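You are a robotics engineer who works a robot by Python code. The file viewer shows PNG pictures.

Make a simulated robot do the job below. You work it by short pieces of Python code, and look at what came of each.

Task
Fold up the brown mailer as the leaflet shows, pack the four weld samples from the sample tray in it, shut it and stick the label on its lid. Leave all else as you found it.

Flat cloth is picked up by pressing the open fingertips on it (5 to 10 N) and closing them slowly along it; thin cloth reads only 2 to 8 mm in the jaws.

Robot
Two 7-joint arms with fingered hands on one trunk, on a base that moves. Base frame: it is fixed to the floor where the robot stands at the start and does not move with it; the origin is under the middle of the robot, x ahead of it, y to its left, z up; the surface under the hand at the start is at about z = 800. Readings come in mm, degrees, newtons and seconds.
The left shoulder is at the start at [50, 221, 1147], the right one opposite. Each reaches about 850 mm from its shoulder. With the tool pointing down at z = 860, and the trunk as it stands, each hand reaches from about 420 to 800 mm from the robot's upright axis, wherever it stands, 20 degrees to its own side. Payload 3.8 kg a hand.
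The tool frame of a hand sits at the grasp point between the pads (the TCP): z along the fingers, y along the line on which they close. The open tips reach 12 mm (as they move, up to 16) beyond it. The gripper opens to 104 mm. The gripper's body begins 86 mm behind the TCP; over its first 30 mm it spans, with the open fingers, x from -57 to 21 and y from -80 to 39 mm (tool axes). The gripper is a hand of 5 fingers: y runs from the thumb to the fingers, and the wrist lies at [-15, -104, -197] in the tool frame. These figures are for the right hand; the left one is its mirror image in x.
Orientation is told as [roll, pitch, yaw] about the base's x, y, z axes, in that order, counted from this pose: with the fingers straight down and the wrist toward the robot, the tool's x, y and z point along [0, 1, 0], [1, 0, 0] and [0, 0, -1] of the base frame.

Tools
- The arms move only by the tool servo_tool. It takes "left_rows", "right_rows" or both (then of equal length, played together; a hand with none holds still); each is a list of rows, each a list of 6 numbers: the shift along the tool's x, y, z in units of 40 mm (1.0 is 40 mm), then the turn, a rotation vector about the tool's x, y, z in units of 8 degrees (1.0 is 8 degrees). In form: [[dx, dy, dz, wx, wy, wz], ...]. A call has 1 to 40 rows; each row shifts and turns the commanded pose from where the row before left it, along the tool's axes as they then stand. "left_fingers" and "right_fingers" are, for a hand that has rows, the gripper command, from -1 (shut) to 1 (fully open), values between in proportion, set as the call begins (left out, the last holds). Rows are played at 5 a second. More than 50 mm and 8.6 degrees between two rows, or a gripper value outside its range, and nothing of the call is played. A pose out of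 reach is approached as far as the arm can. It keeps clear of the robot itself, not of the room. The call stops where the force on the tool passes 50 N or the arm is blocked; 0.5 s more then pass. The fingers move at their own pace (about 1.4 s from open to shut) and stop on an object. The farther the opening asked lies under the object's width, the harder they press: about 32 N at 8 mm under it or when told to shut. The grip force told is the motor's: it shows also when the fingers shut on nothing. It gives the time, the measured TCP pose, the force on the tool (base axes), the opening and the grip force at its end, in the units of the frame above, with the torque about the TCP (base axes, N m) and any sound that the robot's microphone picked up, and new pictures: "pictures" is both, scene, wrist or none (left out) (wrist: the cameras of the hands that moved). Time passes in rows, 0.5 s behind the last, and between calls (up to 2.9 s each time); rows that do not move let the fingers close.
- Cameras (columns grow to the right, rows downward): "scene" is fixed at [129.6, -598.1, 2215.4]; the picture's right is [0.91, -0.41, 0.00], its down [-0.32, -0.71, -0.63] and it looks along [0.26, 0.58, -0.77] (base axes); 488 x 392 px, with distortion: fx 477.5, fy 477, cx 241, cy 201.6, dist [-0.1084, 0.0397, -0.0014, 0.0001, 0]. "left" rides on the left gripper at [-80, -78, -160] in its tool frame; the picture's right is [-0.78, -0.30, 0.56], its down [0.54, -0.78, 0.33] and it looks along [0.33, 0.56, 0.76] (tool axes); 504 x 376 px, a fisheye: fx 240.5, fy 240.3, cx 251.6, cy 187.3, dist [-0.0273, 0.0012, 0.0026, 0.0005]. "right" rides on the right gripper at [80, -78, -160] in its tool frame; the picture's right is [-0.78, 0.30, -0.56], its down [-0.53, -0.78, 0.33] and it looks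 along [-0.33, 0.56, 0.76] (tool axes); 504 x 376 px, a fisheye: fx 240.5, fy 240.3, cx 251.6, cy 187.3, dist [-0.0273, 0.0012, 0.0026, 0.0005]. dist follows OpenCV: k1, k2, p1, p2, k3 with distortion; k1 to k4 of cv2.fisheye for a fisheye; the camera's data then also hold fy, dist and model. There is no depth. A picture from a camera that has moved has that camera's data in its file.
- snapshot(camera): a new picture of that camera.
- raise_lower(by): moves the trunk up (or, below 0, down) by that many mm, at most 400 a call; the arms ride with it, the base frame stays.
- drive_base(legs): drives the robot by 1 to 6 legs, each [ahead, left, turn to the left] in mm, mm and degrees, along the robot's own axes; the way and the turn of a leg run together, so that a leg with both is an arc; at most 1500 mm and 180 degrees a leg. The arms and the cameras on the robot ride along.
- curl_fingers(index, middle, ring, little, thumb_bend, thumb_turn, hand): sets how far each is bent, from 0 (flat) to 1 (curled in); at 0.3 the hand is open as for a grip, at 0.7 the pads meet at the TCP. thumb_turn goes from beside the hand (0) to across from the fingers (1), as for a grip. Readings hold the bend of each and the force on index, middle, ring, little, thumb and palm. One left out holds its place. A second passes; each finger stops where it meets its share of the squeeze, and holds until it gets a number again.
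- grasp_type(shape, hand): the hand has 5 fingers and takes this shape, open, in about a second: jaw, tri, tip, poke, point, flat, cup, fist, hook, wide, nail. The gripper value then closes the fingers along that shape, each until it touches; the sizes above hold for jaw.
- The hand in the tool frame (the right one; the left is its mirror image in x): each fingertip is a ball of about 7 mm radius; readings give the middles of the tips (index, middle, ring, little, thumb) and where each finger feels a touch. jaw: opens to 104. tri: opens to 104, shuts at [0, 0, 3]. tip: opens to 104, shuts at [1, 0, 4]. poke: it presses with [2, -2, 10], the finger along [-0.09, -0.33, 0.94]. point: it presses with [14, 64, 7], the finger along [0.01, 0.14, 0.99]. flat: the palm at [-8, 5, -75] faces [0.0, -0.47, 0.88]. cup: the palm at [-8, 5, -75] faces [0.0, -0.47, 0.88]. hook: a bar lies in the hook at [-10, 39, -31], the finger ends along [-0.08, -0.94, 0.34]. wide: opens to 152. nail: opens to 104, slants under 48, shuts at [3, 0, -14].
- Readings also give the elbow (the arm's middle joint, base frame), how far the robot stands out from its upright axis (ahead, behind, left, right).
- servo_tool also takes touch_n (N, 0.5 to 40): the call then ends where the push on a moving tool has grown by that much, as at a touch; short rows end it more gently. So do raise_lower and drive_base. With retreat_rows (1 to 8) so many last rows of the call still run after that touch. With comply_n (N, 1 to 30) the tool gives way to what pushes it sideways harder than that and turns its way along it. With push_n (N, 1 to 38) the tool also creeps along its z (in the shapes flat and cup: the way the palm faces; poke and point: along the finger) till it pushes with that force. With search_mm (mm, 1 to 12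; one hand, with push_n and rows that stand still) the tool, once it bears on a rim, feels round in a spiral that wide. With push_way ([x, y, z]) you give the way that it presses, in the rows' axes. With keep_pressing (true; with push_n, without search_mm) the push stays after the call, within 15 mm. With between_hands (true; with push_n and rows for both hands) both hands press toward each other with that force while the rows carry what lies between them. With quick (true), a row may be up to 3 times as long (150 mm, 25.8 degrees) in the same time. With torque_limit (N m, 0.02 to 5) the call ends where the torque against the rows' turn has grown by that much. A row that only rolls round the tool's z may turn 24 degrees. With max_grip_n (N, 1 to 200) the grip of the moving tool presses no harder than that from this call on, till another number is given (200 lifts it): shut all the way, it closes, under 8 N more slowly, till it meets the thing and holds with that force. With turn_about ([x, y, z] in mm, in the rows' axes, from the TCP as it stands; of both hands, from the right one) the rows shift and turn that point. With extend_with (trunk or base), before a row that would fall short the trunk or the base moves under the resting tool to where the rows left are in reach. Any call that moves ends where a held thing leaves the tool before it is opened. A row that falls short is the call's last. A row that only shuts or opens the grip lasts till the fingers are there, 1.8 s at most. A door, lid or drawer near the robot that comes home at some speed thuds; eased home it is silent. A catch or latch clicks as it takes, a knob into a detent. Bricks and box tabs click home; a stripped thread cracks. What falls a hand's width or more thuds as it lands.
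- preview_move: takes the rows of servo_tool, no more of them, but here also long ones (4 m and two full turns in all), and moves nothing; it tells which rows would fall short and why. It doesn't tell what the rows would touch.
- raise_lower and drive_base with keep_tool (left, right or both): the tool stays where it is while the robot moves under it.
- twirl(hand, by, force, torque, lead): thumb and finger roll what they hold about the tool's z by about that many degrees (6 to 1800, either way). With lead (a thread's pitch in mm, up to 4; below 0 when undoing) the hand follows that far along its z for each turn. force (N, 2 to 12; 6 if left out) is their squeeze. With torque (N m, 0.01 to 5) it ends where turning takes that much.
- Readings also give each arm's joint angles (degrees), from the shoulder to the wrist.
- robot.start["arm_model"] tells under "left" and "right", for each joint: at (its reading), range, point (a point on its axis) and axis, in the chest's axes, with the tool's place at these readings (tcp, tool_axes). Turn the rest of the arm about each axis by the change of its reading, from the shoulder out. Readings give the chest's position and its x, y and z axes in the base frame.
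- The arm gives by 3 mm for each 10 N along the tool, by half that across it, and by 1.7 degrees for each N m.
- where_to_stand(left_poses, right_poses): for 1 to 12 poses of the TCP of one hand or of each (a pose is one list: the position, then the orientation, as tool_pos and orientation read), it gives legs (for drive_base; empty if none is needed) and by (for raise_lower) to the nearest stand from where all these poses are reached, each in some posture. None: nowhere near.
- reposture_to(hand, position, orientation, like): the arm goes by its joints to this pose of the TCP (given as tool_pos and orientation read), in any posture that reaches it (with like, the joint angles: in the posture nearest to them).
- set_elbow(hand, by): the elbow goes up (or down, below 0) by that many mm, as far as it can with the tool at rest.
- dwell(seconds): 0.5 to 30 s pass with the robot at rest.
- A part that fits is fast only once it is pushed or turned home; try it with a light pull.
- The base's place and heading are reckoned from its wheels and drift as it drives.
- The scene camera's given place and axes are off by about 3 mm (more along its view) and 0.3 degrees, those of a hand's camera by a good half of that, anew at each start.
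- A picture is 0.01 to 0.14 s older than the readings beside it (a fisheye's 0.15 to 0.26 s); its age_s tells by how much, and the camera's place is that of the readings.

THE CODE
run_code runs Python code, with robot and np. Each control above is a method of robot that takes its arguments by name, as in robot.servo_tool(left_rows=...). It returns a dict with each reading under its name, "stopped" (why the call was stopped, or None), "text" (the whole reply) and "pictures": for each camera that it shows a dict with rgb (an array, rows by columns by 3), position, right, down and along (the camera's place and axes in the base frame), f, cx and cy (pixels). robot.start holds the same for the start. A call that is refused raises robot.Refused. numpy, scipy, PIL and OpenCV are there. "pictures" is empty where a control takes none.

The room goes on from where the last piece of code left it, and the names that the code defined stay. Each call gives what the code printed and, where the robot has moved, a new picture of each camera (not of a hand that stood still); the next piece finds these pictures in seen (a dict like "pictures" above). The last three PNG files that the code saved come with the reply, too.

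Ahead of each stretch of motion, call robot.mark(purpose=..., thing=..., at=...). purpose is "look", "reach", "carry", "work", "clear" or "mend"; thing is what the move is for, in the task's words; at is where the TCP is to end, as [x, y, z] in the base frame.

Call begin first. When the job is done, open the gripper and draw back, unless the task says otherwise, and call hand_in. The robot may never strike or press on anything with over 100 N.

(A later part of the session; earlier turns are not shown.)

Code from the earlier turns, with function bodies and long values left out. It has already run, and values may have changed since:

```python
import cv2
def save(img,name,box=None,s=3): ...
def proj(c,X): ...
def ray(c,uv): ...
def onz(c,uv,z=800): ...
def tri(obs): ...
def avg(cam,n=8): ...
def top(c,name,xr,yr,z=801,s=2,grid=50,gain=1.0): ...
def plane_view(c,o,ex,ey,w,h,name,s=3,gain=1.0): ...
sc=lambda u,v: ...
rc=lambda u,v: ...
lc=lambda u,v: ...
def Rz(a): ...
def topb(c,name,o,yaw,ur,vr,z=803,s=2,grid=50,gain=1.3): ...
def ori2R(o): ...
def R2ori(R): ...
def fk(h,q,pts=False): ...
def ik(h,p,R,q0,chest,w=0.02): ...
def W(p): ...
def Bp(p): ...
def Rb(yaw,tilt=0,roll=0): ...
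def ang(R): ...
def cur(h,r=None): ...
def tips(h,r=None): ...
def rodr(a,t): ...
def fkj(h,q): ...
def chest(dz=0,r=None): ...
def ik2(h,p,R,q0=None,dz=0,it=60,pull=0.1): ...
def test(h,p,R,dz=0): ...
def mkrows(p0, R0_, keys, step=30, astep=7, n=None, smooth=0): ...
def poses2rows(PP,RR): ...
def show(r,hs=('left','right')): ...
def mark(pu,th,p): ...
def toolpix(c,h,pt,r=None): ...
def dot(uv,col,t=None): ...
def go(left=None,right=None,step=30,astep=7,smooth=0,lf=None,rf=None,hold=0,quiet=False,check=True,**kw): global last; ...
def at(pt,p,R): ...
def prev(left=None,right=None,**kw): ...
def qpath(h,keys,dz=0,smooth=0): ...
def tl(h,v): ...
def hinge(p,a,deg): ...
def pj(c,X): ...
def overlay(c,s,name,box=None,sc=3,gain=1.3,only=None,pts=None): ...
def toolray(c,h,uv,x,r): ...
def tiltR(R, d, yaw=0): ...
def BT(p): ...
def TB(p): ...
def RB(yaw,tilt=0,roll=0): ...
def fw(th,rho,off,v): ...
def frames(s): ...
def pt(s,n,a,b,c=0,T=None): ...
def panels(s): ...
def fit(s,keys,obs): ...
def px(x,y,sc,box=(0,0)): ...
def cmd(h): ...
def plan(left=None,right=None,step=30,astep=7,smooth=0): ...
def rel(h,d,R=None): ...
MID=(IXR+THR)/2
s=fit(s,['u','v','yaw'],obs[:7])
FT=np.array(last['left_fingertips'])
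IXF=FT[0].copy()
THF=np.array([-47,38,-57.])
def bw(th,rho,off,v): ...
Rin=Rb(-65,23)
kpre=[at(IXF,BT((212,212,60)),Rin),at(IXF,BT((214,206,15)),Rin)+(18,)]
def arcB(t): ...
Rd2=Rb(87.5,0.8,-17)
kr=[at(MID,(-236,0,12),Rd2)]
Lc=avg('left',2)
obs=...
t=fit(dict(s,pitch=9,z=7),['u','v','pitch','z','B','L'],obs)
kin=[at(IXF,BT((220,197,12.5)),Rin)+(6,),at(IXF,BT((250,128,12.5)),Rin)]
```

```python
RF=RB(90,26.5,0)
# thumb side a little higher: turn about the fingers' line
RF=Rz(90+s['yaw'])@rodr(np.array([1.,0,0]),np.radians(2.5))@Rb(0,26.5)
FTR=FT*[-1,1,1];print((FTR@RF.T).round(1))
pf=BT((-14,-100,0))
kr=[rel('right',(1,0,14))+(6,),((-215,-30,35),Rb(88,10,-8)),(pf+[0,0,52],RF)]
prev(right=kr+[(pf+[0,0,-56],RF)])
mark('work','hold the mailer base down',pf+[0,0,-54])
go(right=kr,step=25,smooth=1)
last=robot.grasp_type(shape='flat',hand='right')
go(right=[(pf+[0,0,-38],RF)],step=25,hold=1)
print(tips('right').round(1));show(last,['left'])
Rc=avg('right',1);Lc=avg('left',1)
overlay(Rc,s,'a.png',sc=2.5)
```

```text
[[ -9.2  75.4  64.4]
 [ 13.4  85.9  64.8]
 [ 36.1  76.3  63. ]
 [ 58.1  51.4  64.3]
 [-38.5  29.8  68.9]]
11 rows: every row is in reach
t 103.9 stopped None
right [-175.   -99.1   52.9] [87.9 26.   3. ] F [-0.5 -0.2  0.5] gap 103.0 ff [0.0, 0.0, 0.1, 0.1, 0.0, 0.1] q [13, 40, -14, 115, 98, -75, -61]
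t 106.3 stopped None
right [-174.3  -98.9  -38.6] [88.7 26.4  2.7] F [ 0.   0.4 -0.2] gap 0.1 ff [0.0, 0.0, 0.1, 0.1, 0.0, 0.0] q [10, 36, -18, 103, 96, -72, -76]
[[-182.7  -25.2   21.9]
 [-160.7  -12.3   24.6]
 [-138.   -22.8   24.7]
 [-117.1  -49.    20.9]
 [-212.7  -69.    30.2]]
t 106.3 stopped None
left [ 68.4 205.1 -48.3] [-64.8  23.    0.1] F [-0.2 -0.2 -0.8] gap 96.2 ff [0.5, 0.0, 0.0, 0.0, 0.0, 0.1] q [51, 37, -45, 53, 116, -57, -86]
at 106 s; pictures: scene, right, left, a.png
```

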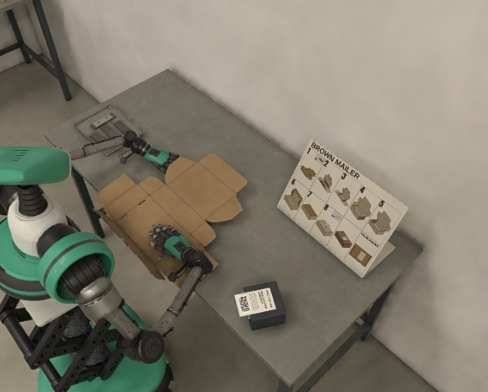

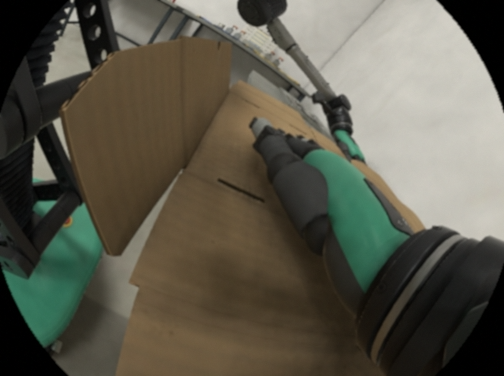

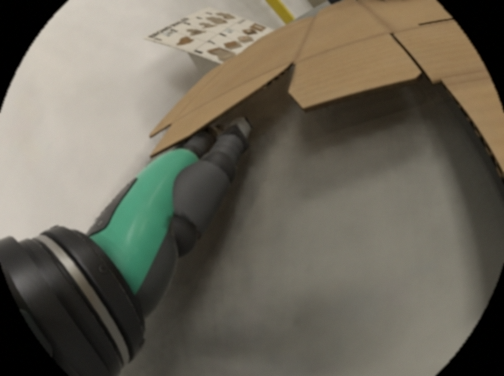

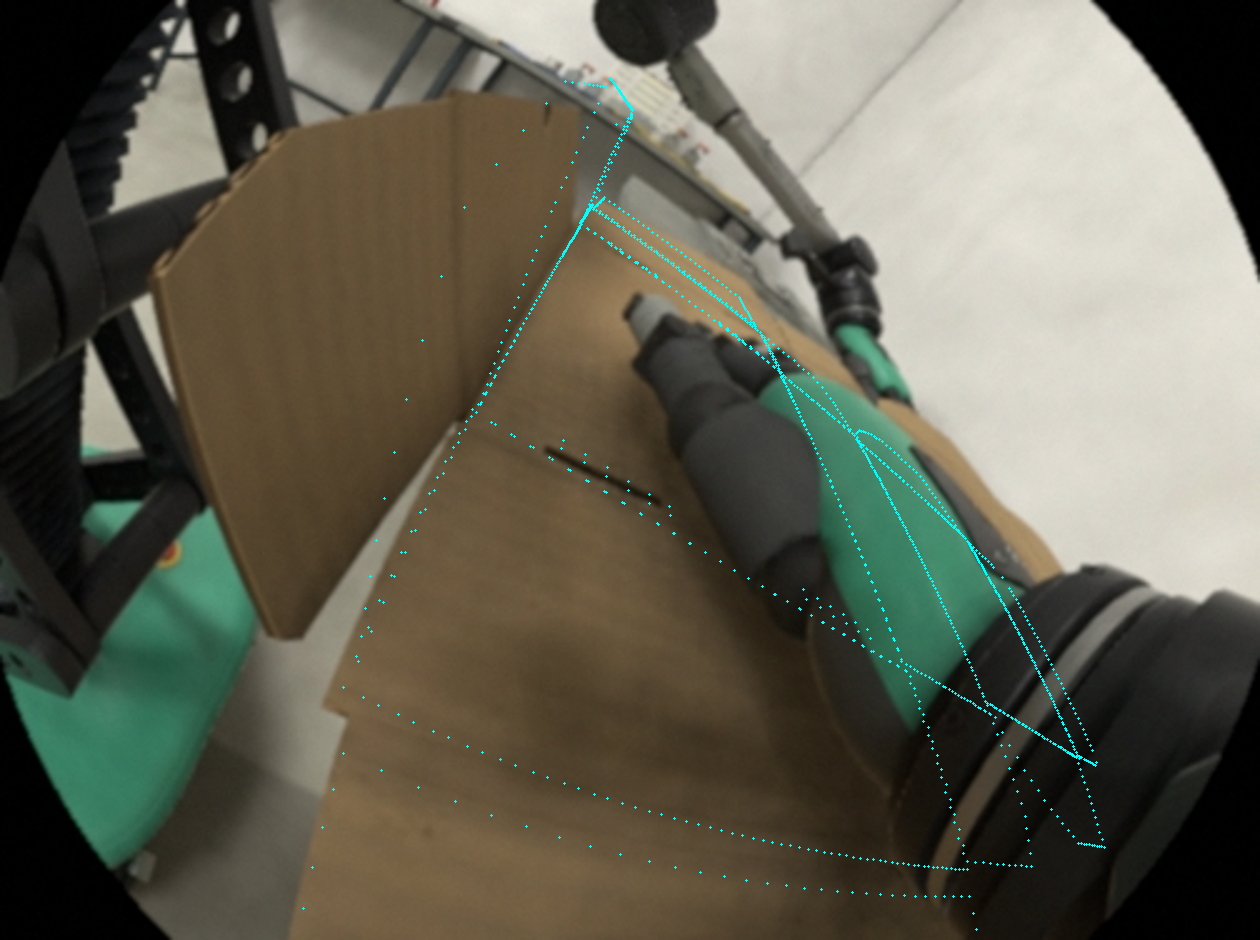

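```python
go(right=[(pf+[0,0,-51],RF)],step=4,hold=5,push_n=22,keep_pressing=True)
print(tips('right').round(1));show(last,['left'])
Rc=avg('right',1);Lc=avg('left',1)
overlay(Rc,s,'a.png',sc=2.5);overlay(Lc,s,'b.png',sc=2.5)
```

```text
t 108.6 stopped None
right [-175.   -97.9  -58.6] [88.3 27.5  2.6] F [ 1.1 -0.1 22.9] gap 0.1 ff [0.4, 6.3, 3.2, 0.7, 9.7, 0.1] q [9, 34, -19, 99, 96, -72, -80]
  ! left_mean force: [0.15, 0.01, -1.43]
  ! right_mean force: [0.5, -1.63, 21.24]
[[-183.3  -24.    10. ]
 [-161.7  -12.9    8.3]
 [-138.9  -21.9    7.7]
 [-116.1  -47.8    9.4]
 [-211.   -68.4   10.8]]
t 108.6 stopped None
left [ 68.  204.7 -47.3] [-64.8  23.    0.2] F [ 0.6 -0.2 -1.6] gap 0.0 ff [1.4, 0.1, 0.0, 0.0, 0.1, 0.0] q [51, 37, -45, 53, 116, -57, -86]
  ! left_mean force: [0.15, 0.01, -1.43]
  ! right_mean force: [0.5, -1.63, 21.24]
at 109 s; pictures: scene, right, left, a.png, b.png
```

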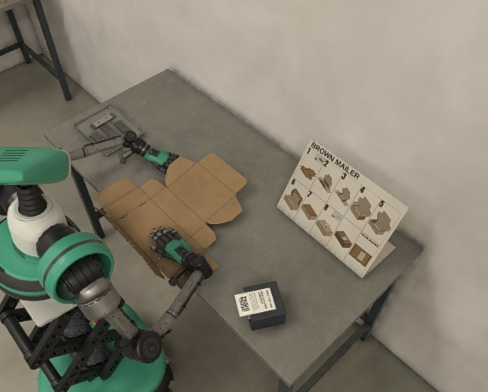

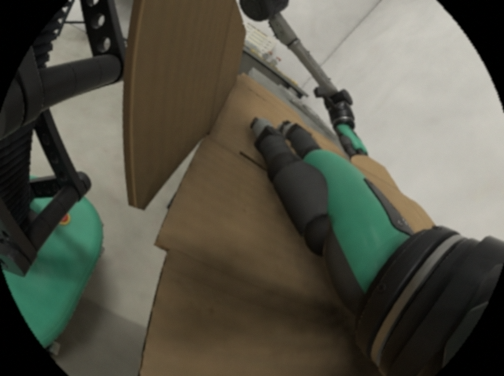

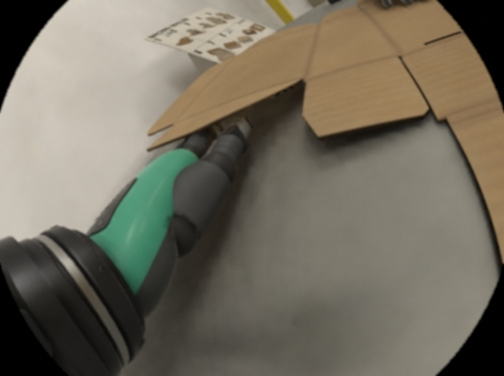

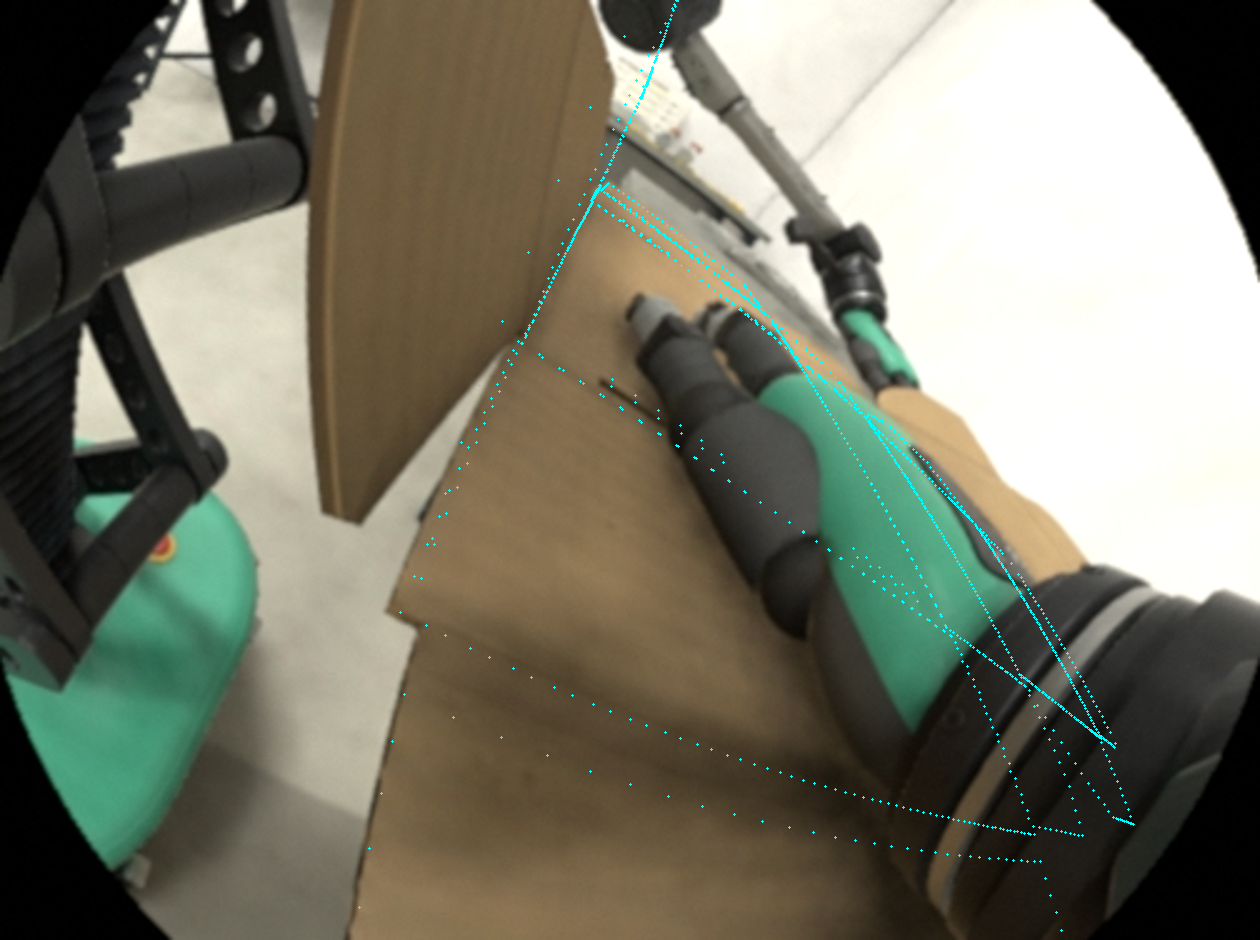

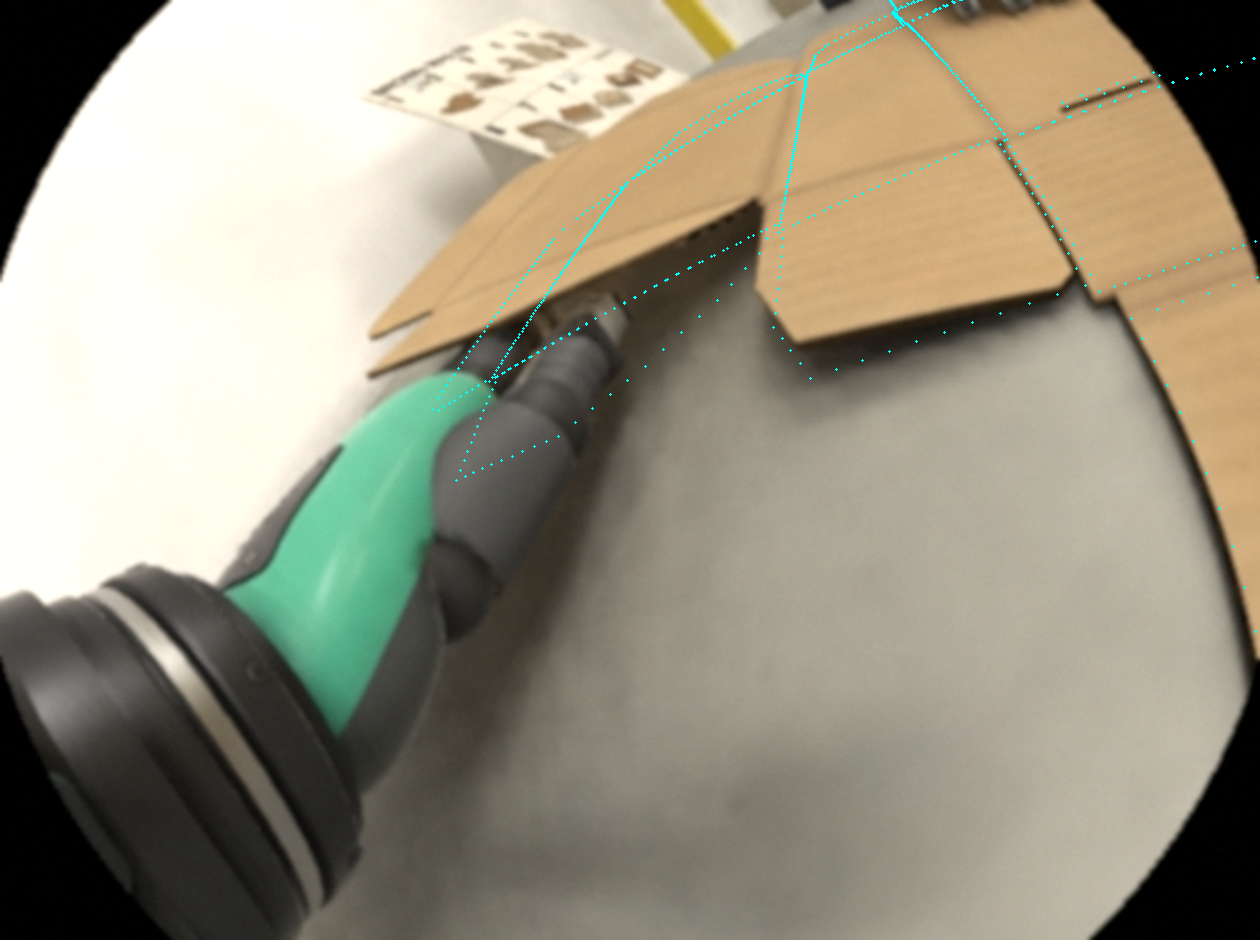

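```python
def arcB(t):
    f=min(1,max(0,(t-15)/55));return at(THF,bw(t,114,12,168-58*min(1,max(0,(t-18)/42))),Rb(-65-23*f,23+4*f))
karc=[arcB(t) for t in range(22,83,6)]
mark('work','back wall of the mailer',karc[-1][0])
go(left=karc,step=14,hold=3);show(last,['right'])
Rc=avg('right',1);Lc=avg('left',1);Sc=avg('scene',2)
s['B']=82
overlay(Rc,s,'a.png',sc=2);overlay(Lc,s,'b.png',sc=2);overlay(Sc,s,'c.png',box=(70,110,270,310),sc=5)
```

```text
t 112.1 stopped None
left [ -4.  122.3  45.5] [-87.6  27.2  -0.7] F [ 1.5 -0.4  0.4] gap 95.9 ff [0.0, 0.0, 0.1, 0.0, 2.1, 0.0] q [53, 41, -47, 72, 119, -70, -81]
  ! left_mean force: [2.13, 0.27, 0.14]
  ! right_mean force: [1.08, 0.66, 22.97]
t 112.1 stopped None
right [-174.5  -97.6  -58.2] [88.3 27.8  2.1] F [ 1.5  0.8 22.2] gap 96.0 ff [1.3, 0.8, 5.9, 3.8, 9.0, 0.0] q [9, 34, -19, 99, 96, -71, -81]
  ! left_mean force: [2.13, 0.27, 0.14]
  ! right_mean force: [1.08, 0.66, 22.97]
at 112 s; pictures: scene, right, left, a.png, b.png, c.png
```

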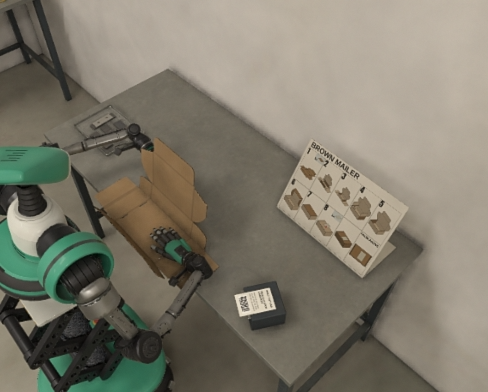

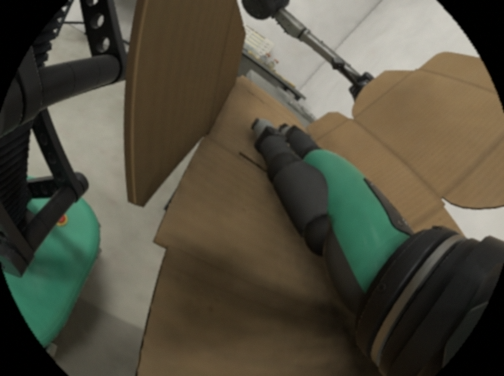

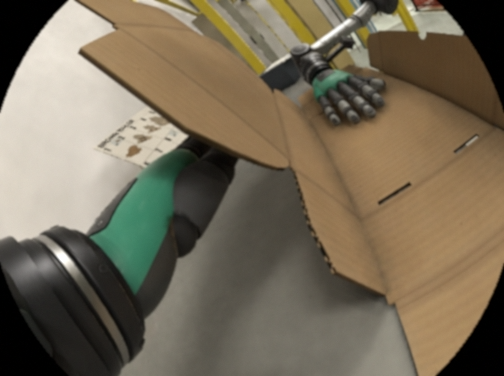

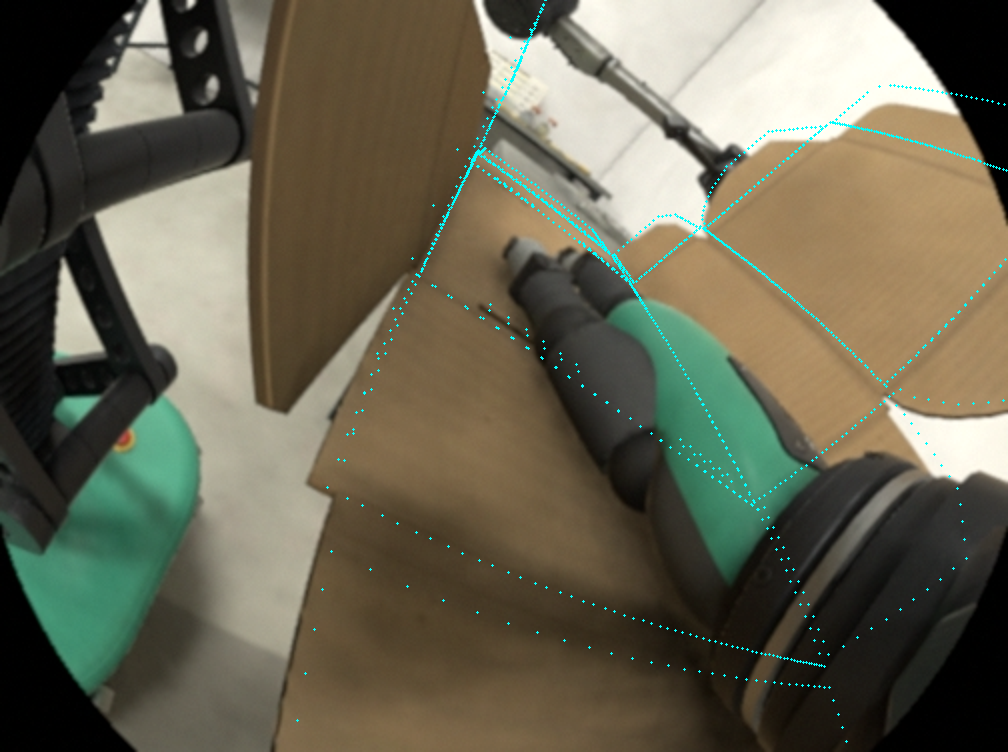

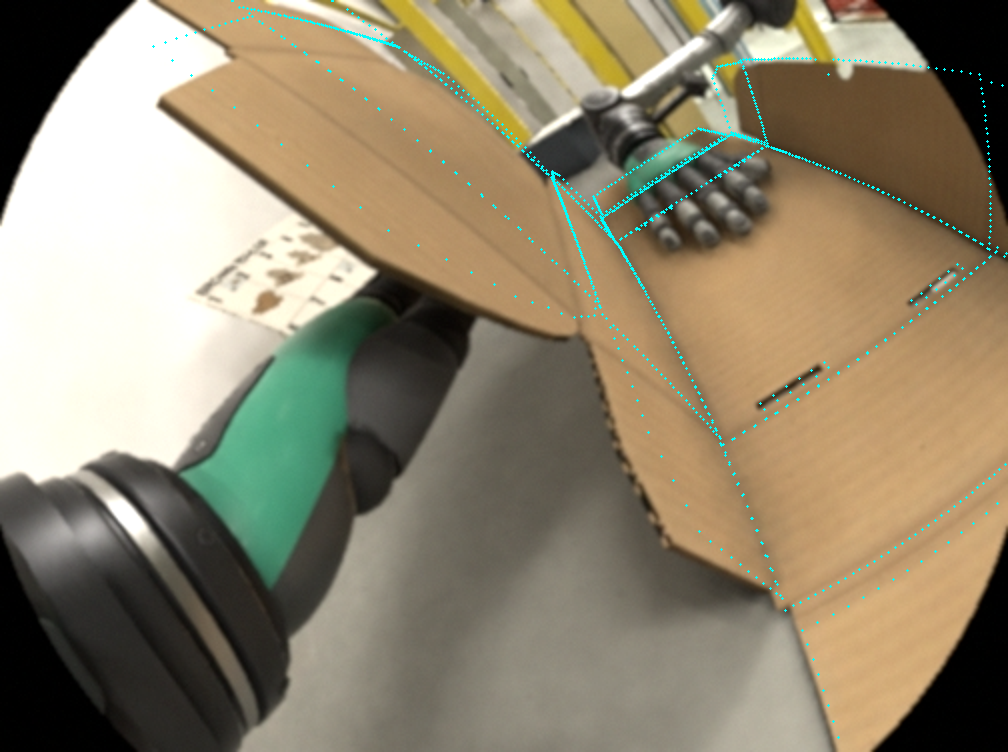

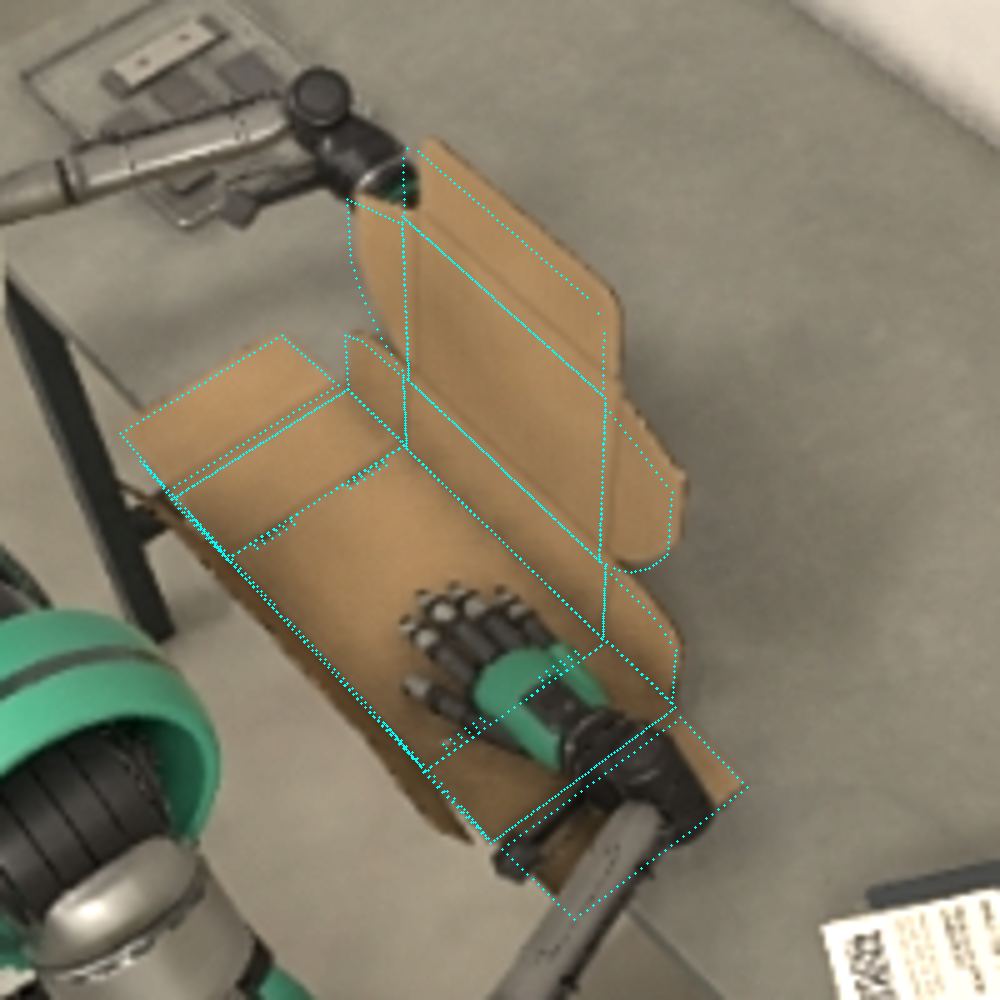

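```python
karc=[arcB(t) for t in range(88,131,6)]
mark('work','back wall of the mailer',arcB(146)[0])
go(left=karc,step=14)
go(left=[arcB(t) for t in range(134,149,2)],step=4,touch_n=3.5,hold=2);show(last,['right'])
Rc=avg('right',1);Lc=avg('left',1);Sc=avg('scene',1)
s['B']=140
overlay(Rc,s,'a.png',sc=2);overlay(Lc,s,'b.png',sc=2);overlay(Sc,s,'c.png',box=(70,110,270,310),sc=5)
```

```text
t 114.0 stopped None
left [-97.4 121.3  28.8] [-88.1  27.1   0.4] F [ 0.9 -0.4  0. ] gap 95.9 ff [0.0, 0.0, 0.0, 0.1, 1.5, 0.1] q [38, 56, -45, 97, 122, -59, -79]
t 116.6 stopped stopped in row 11 (left hand): the force on the tool changed by as much as was asked; the commanded pose now lies on the row's line, as far along as the tool got
left [-119.2  123.3   10.9] [-87.2  27.2  -0.8] F [2.3 0.2 3.1] gap 95.9 ff [0.0, 0.0, 0.1, 0.1, 3.6, 0.0] q [34, 58, -45, 99, 124, -56, -82]
t 116.6 stopped stopped in row 11 (left hand): the force on the tool changed by as much as was asked; the commanded pose now lies on the row's line, as far along as the tool got
right [-175.2  -97.8  -58.2] [88.3 27.9  2.2] F [ 0.3  0.8 23.2] gap 0.0 ff [4.4, 2.1, 5.1, 1.6, 6.9, 0.0] q [9, 34, -19, 99, 97, -72, -81]
at 117 s; pictures: scene, right, left, a.png, b.png, c.png
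```

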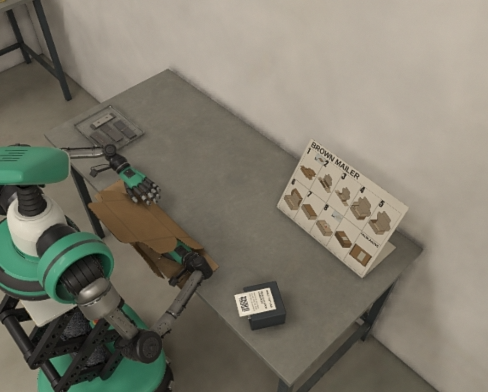

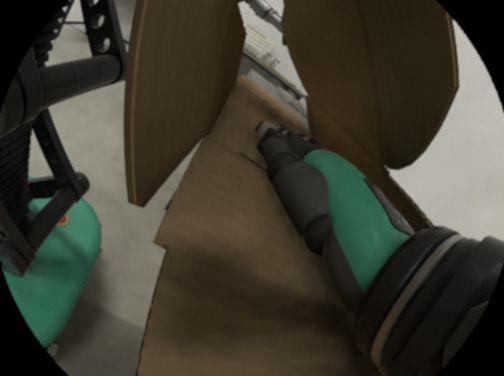

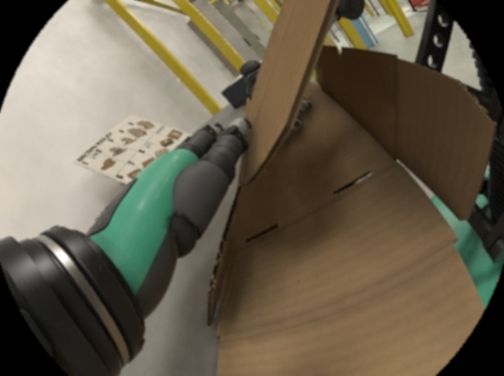

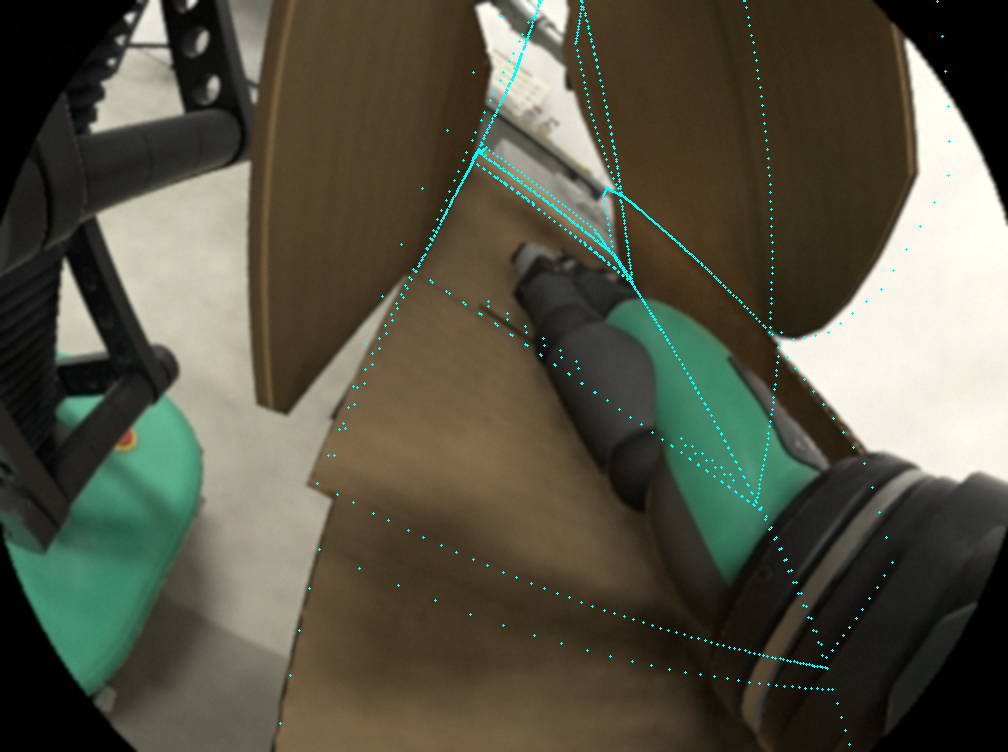

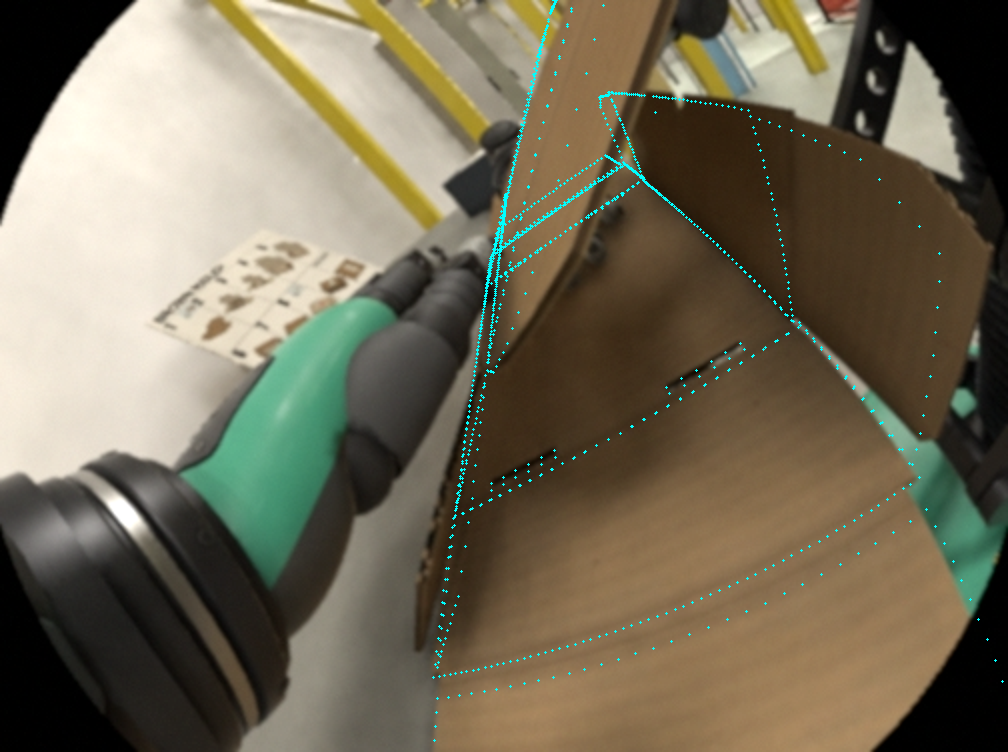

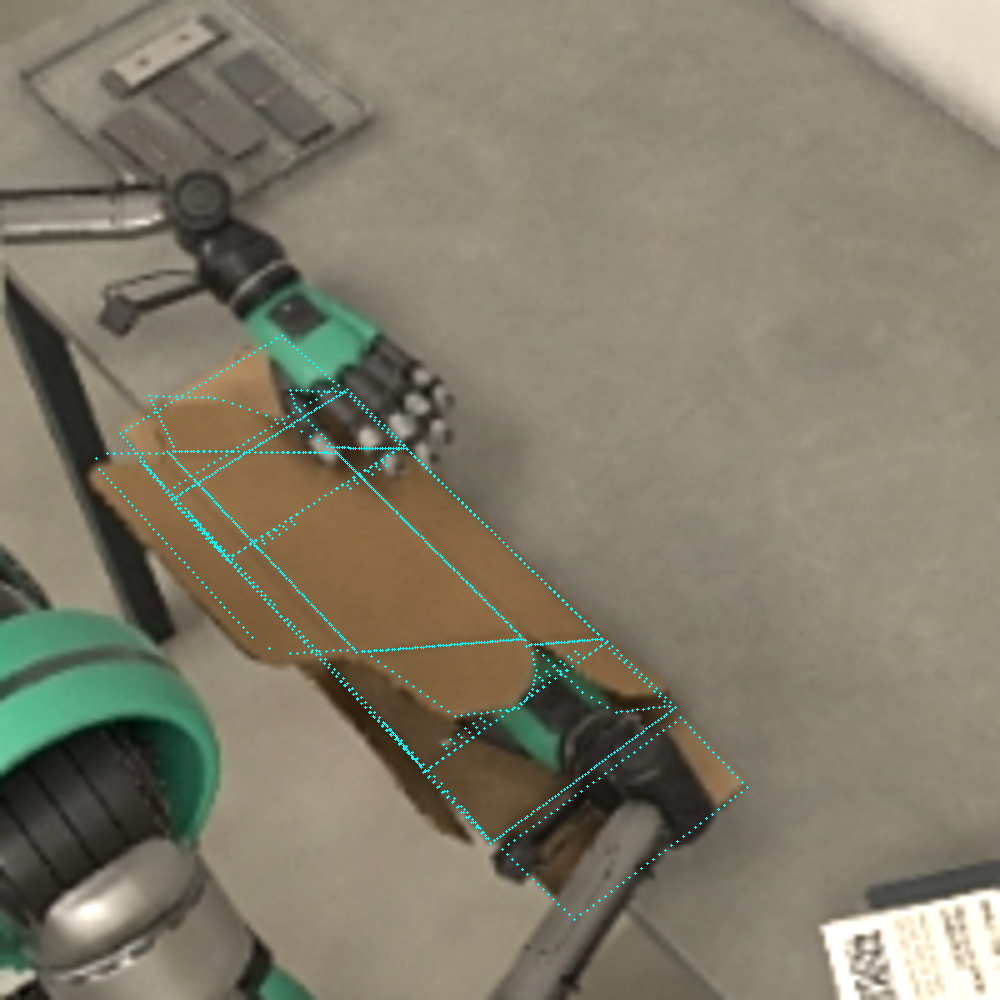

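```python
obs=[(Lc,px(793,110,2),('F',-159,121)),(Lc,px(679,100,2),('F',-159,0))]
t=fit(s,['F'],obs[:1])
ks=[arcB(t_) for t_ in (132,118,104,90,76)]
ks+= [at(THF,bw(62,114,14,150),Rb(-85,25)),at(THF,bw(60,114,16,235),Rb(-75,20))]
mark('clear','back wall of the mailer',ks[-1][0])
go(left=ks,step=22,hold=2,smooth=1)
Rc=avg('right',1);Lc=avg('left',1);Sc=avg('scene',1)
s['B']=68;s['F']=t['F']
overlay(Rc,s,'a.png',sc=2);overlay(Lc,s,'b.png',sc=2.5);overlay(Sc,s,'c.png',box=(70,110,270,310),sc=5)
```

```text
{'F': 64.7} res [0.0, -2.8]
t 121.1 stopped None
left [ 35.2 262.9  26.6] [-75.4  20.    0.3] F [0.  0.7 0.5] gap 95.9 ff [0.1, 0.0, 0.0, 0.0, 0.0, 0.0] q [56, 47, -45, 59, 118, -72, -85]
  ! left_mean force: [-0.16, 0.08, 0.04]
  ! right_mean force: [0.87, 0.84, 22.63]
at 121 s; pictures: scene, left, a.png, b.png, c.png
```

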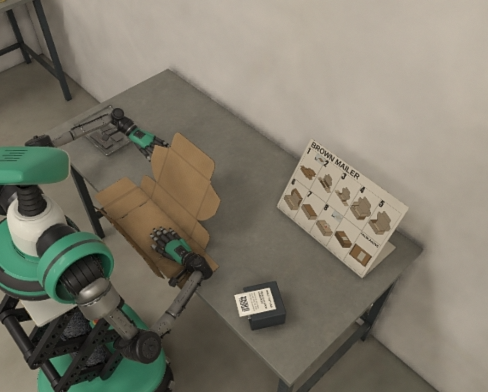

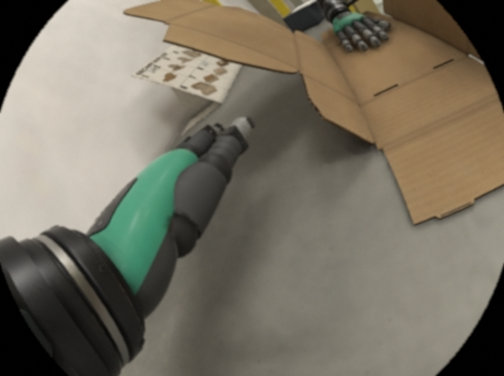

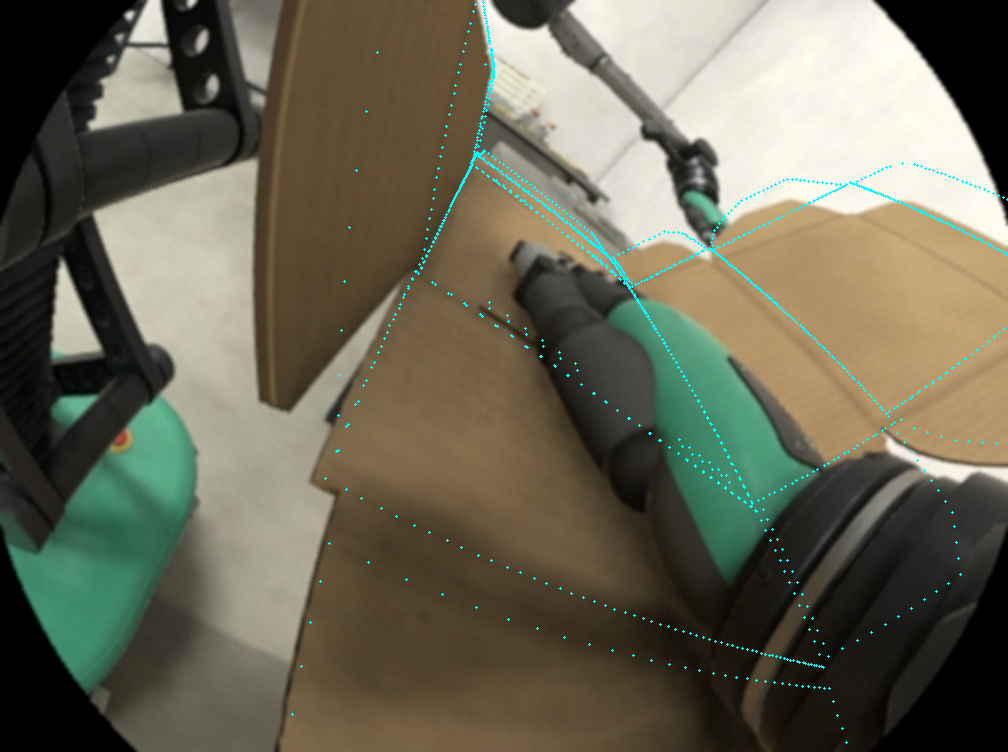

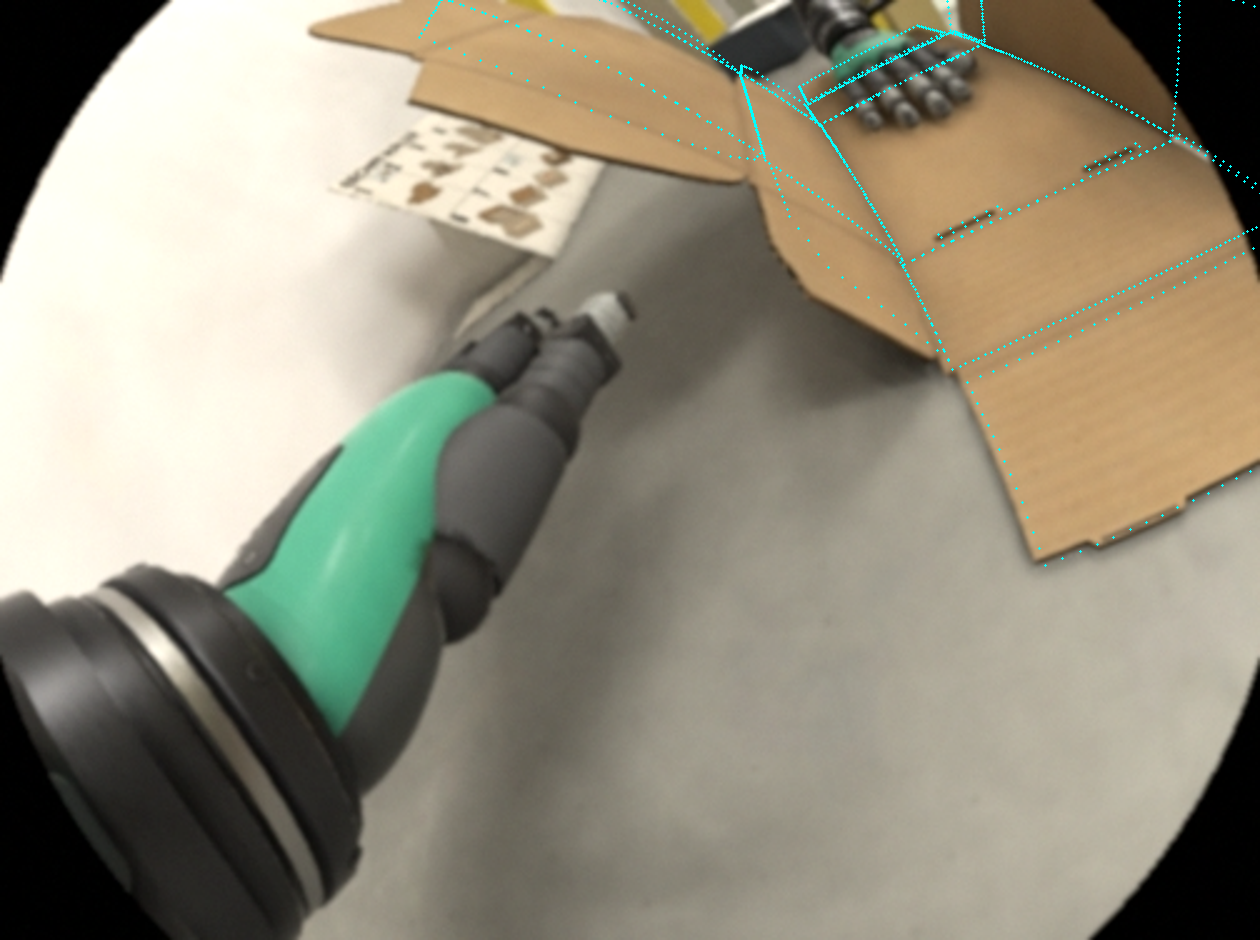

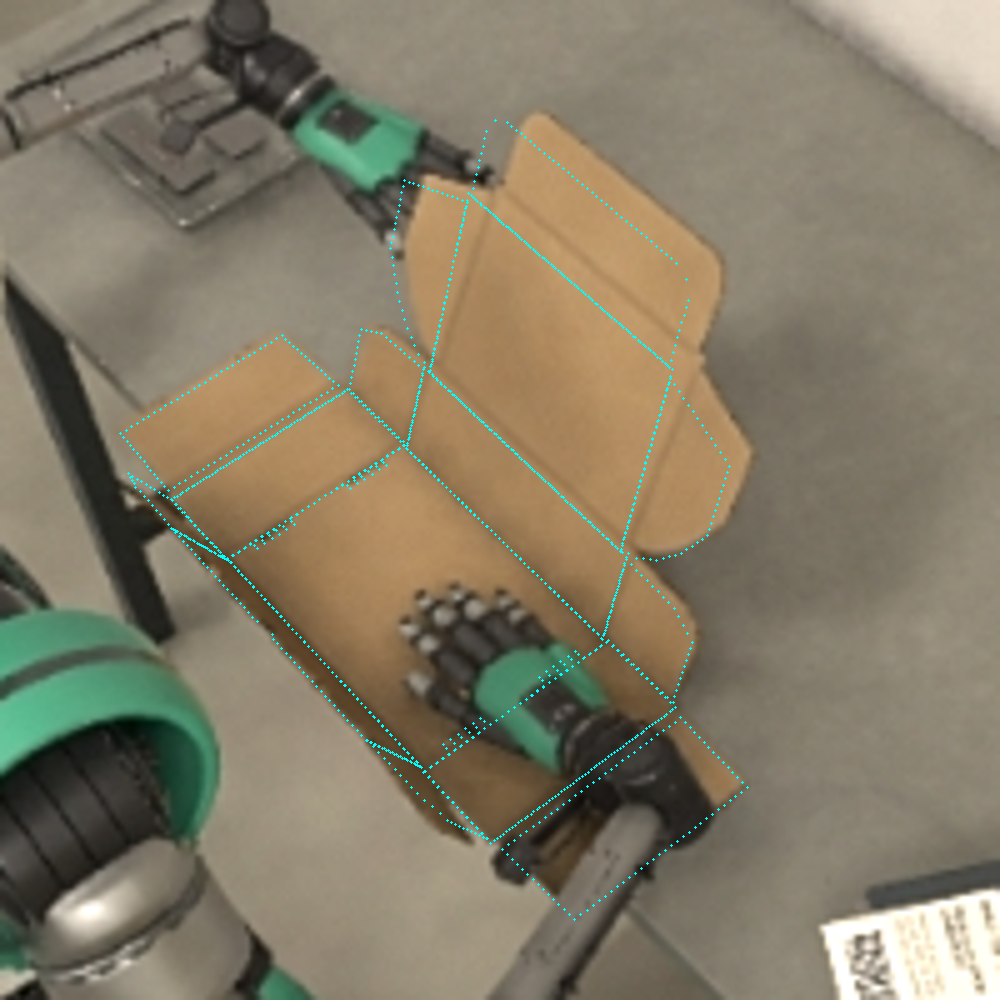

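```python
obs=[(Lc,px(937,238,2.5),('base',59,119,1.5)),(Lc,px(997,211,2.5),('base',26,119,1.5)),(Lc,px(1085,168,2.5),('base',-26,119,1.5)),(Lc,px(1135,146,2.5),('base',-59,119,1.5)),(Lc,px(1036,560,2.5),('Il',76,286,1.5)),
(Lc,px(808,293,2.5),('EBl',142,199)),(Lc,px(411,102,2.5),('Dl',287,184)),(Lc,px(748,178,2.5),('L',159,114)),(Lc,px(423,60,2.5),('L',312,114)),
(Rc,px(712,258,2),('L',159,114)),(Rc,px(887,436,2),('L',159,-114)),(Rc,px(850,214,2),('L',315,114)),(Rc,px(481,307,2),('base',-59,-119,1.5)),(Rc,px(314,481,2),('Sr',-82,-202,1.5))]
s=fit(s,['u','v','yaw','B','L','EBl','Dl'],obs)
s=fit(s,['EFr'],[(Rc,px(275,406,2),('EFr',-84,-199))])
print(s)
```

```text
{'u': -161.2, 'v': -0.5, 'yaw': -0.7, 'B': 59.2, 'L': 1.9, 'EBl': -2.0, 'Dl': 3.1} res [0.7, -1.9, 0.3, -2.2, -0.1, -0.9, 0.1, -1.0, 1.6, -2.2, -0.9, -0.6, -3.1, -0.8, 0.8, -1.1, -0.3, -1.0, 2.8, 3.1, 0.2, -0.7, 3.1, 1.0, 2.5, -0.3, 0.6, -1.6]
{'EFr': -6.1} res [-5.4, 16.3]
{'u': -161.2, 'v': -0.5, 'yaw': -0.7, 'F': 64.7, 'B': 59.2, 'L': 1.9, 'EBl': -2.0, 'Dl': 3.1, 'EFr': -6.1}
at 121 s; pictures: none, as the robot has not moved
```

```python
A1=avg('left',3);B1=avg('right',3)
last=robot.dwell(seconds=6)
A2=avg('left',3);B2=avg('right',3)
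def flow(c1,c2,pts):
    g=lambda c:cv2.cvtColor(c['rgb'],cv2.COLOR_RGB2GRAY)
    p=np.array(pts,np.float32).reshape(-1,1,2);q,st_,_=cv2.calcOpticalFlowPyrLK(g(c1),g(c2),p,None,winSize=(15,15),maxLevel=2);return (q-p).reshape(-1,2).round(2).tolist()
pts=[px(411,102,2.5),px(312,30,2.5),px(808,293,2.5),px(1036,560,2.5)]
print(flow(Lc,A1,pts),flow(A1,A2,pts))
pts=[px(275,406,2),px(490,68,2),px(314,481,2),px(850,214,2)]
print(flow(Rc,B1,pts),flow(B1,B2,pts));show(last)
```

```text
[[0.11999999731779099, -0.009999999776482582], [0.1599999964237213, 0.019999999552965164], [-0.029999999329447746, 0.05000000074505806], [0.05000000074505806, -0.019999999552965164]] [[-0.9599999785423279, 0.11999999731779099], [-0.75, -0.029999999329447746], [-0.17000000178813934, 0.12999999523162842], [0.05000000074505806, 0.9700000286102295]]
[[0.14000000059604645, -0.1599999964237213], [-0.20000000298023224, 0.009999999776482582], [0.3499999940395355, -0.05999999865889549], [0.029999999329447746, 0.4000000059604645]] [[-0.7300000190734863, 0.8399999737739563], [1.0299999713897705, -0.7400000095367432], [-1.2400000095367432, 0.8399999737739563], [1.75, -1.8600000143051147]]
t 127.1 stopped None
left [ 35.2 263.   26.4] [-75.4  20.    0.3] F [-0.1 -0.5 -0.5] gap 95.9 ff [0.0, 0.0, 0.0, 0.1, 0.1, 0.0] q [56, 47, -45, 59, 118, -72, -85]
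right [-173.5  -99.3  -58.5] [88.5 27.9  1.9] F [ 0.6  0.5 22.4] gap 0.0 ff [1.1, 3.1, 5.1, 4.2, 7.1, 0.1] q [9, 34, -19, 99, 97, -72, -81]
  ! left_mean force: [0.02, -0.03, -0.05]
  ! right_mean force: [0.9, 0.57, 22.06]
at 127 s; pictures: scene
```

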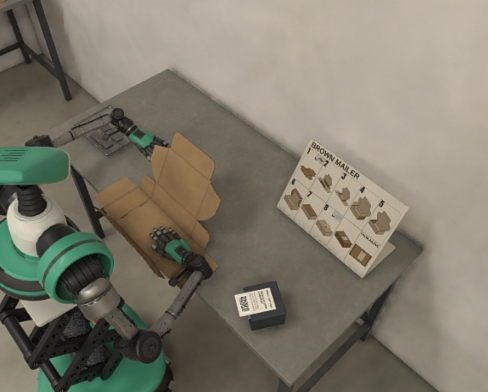

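```python
mark('reach','left rear ear of the mailer',cur('left')[0])
last=robot.grasp_type(shape='point',hand='left');show(last,['left'])
print(last['left_fingertips'],last['left_bend'])
Lc=avg('left',1);overlay(Lc,None,'a.png',box=(130,100,330,300),sc=5)
```

```text
t 128.0 stopped None
left [ 35.2 263.   26.5] [-75.4  20.    0.3] F [ 1.2  0.5 -0.2] gap 0.0 ff [0.0, 0.0, 0.0, 0.0, 0.0, 0.0] q [56, 47, -45, 59, 118, -72, -85]
[[-13.9, 66.9, -2.1], [10.0, -5.8, -53.1], [25.0, -10.6, -57.5], [37.1, -10.2, -60.0], [-18.1, 32.9, -27.5]] [0.25, 0.97, 0.96, 0.95, 0.98, 0.6]
at 128 s; pictures: scene, right, left, a.png
```

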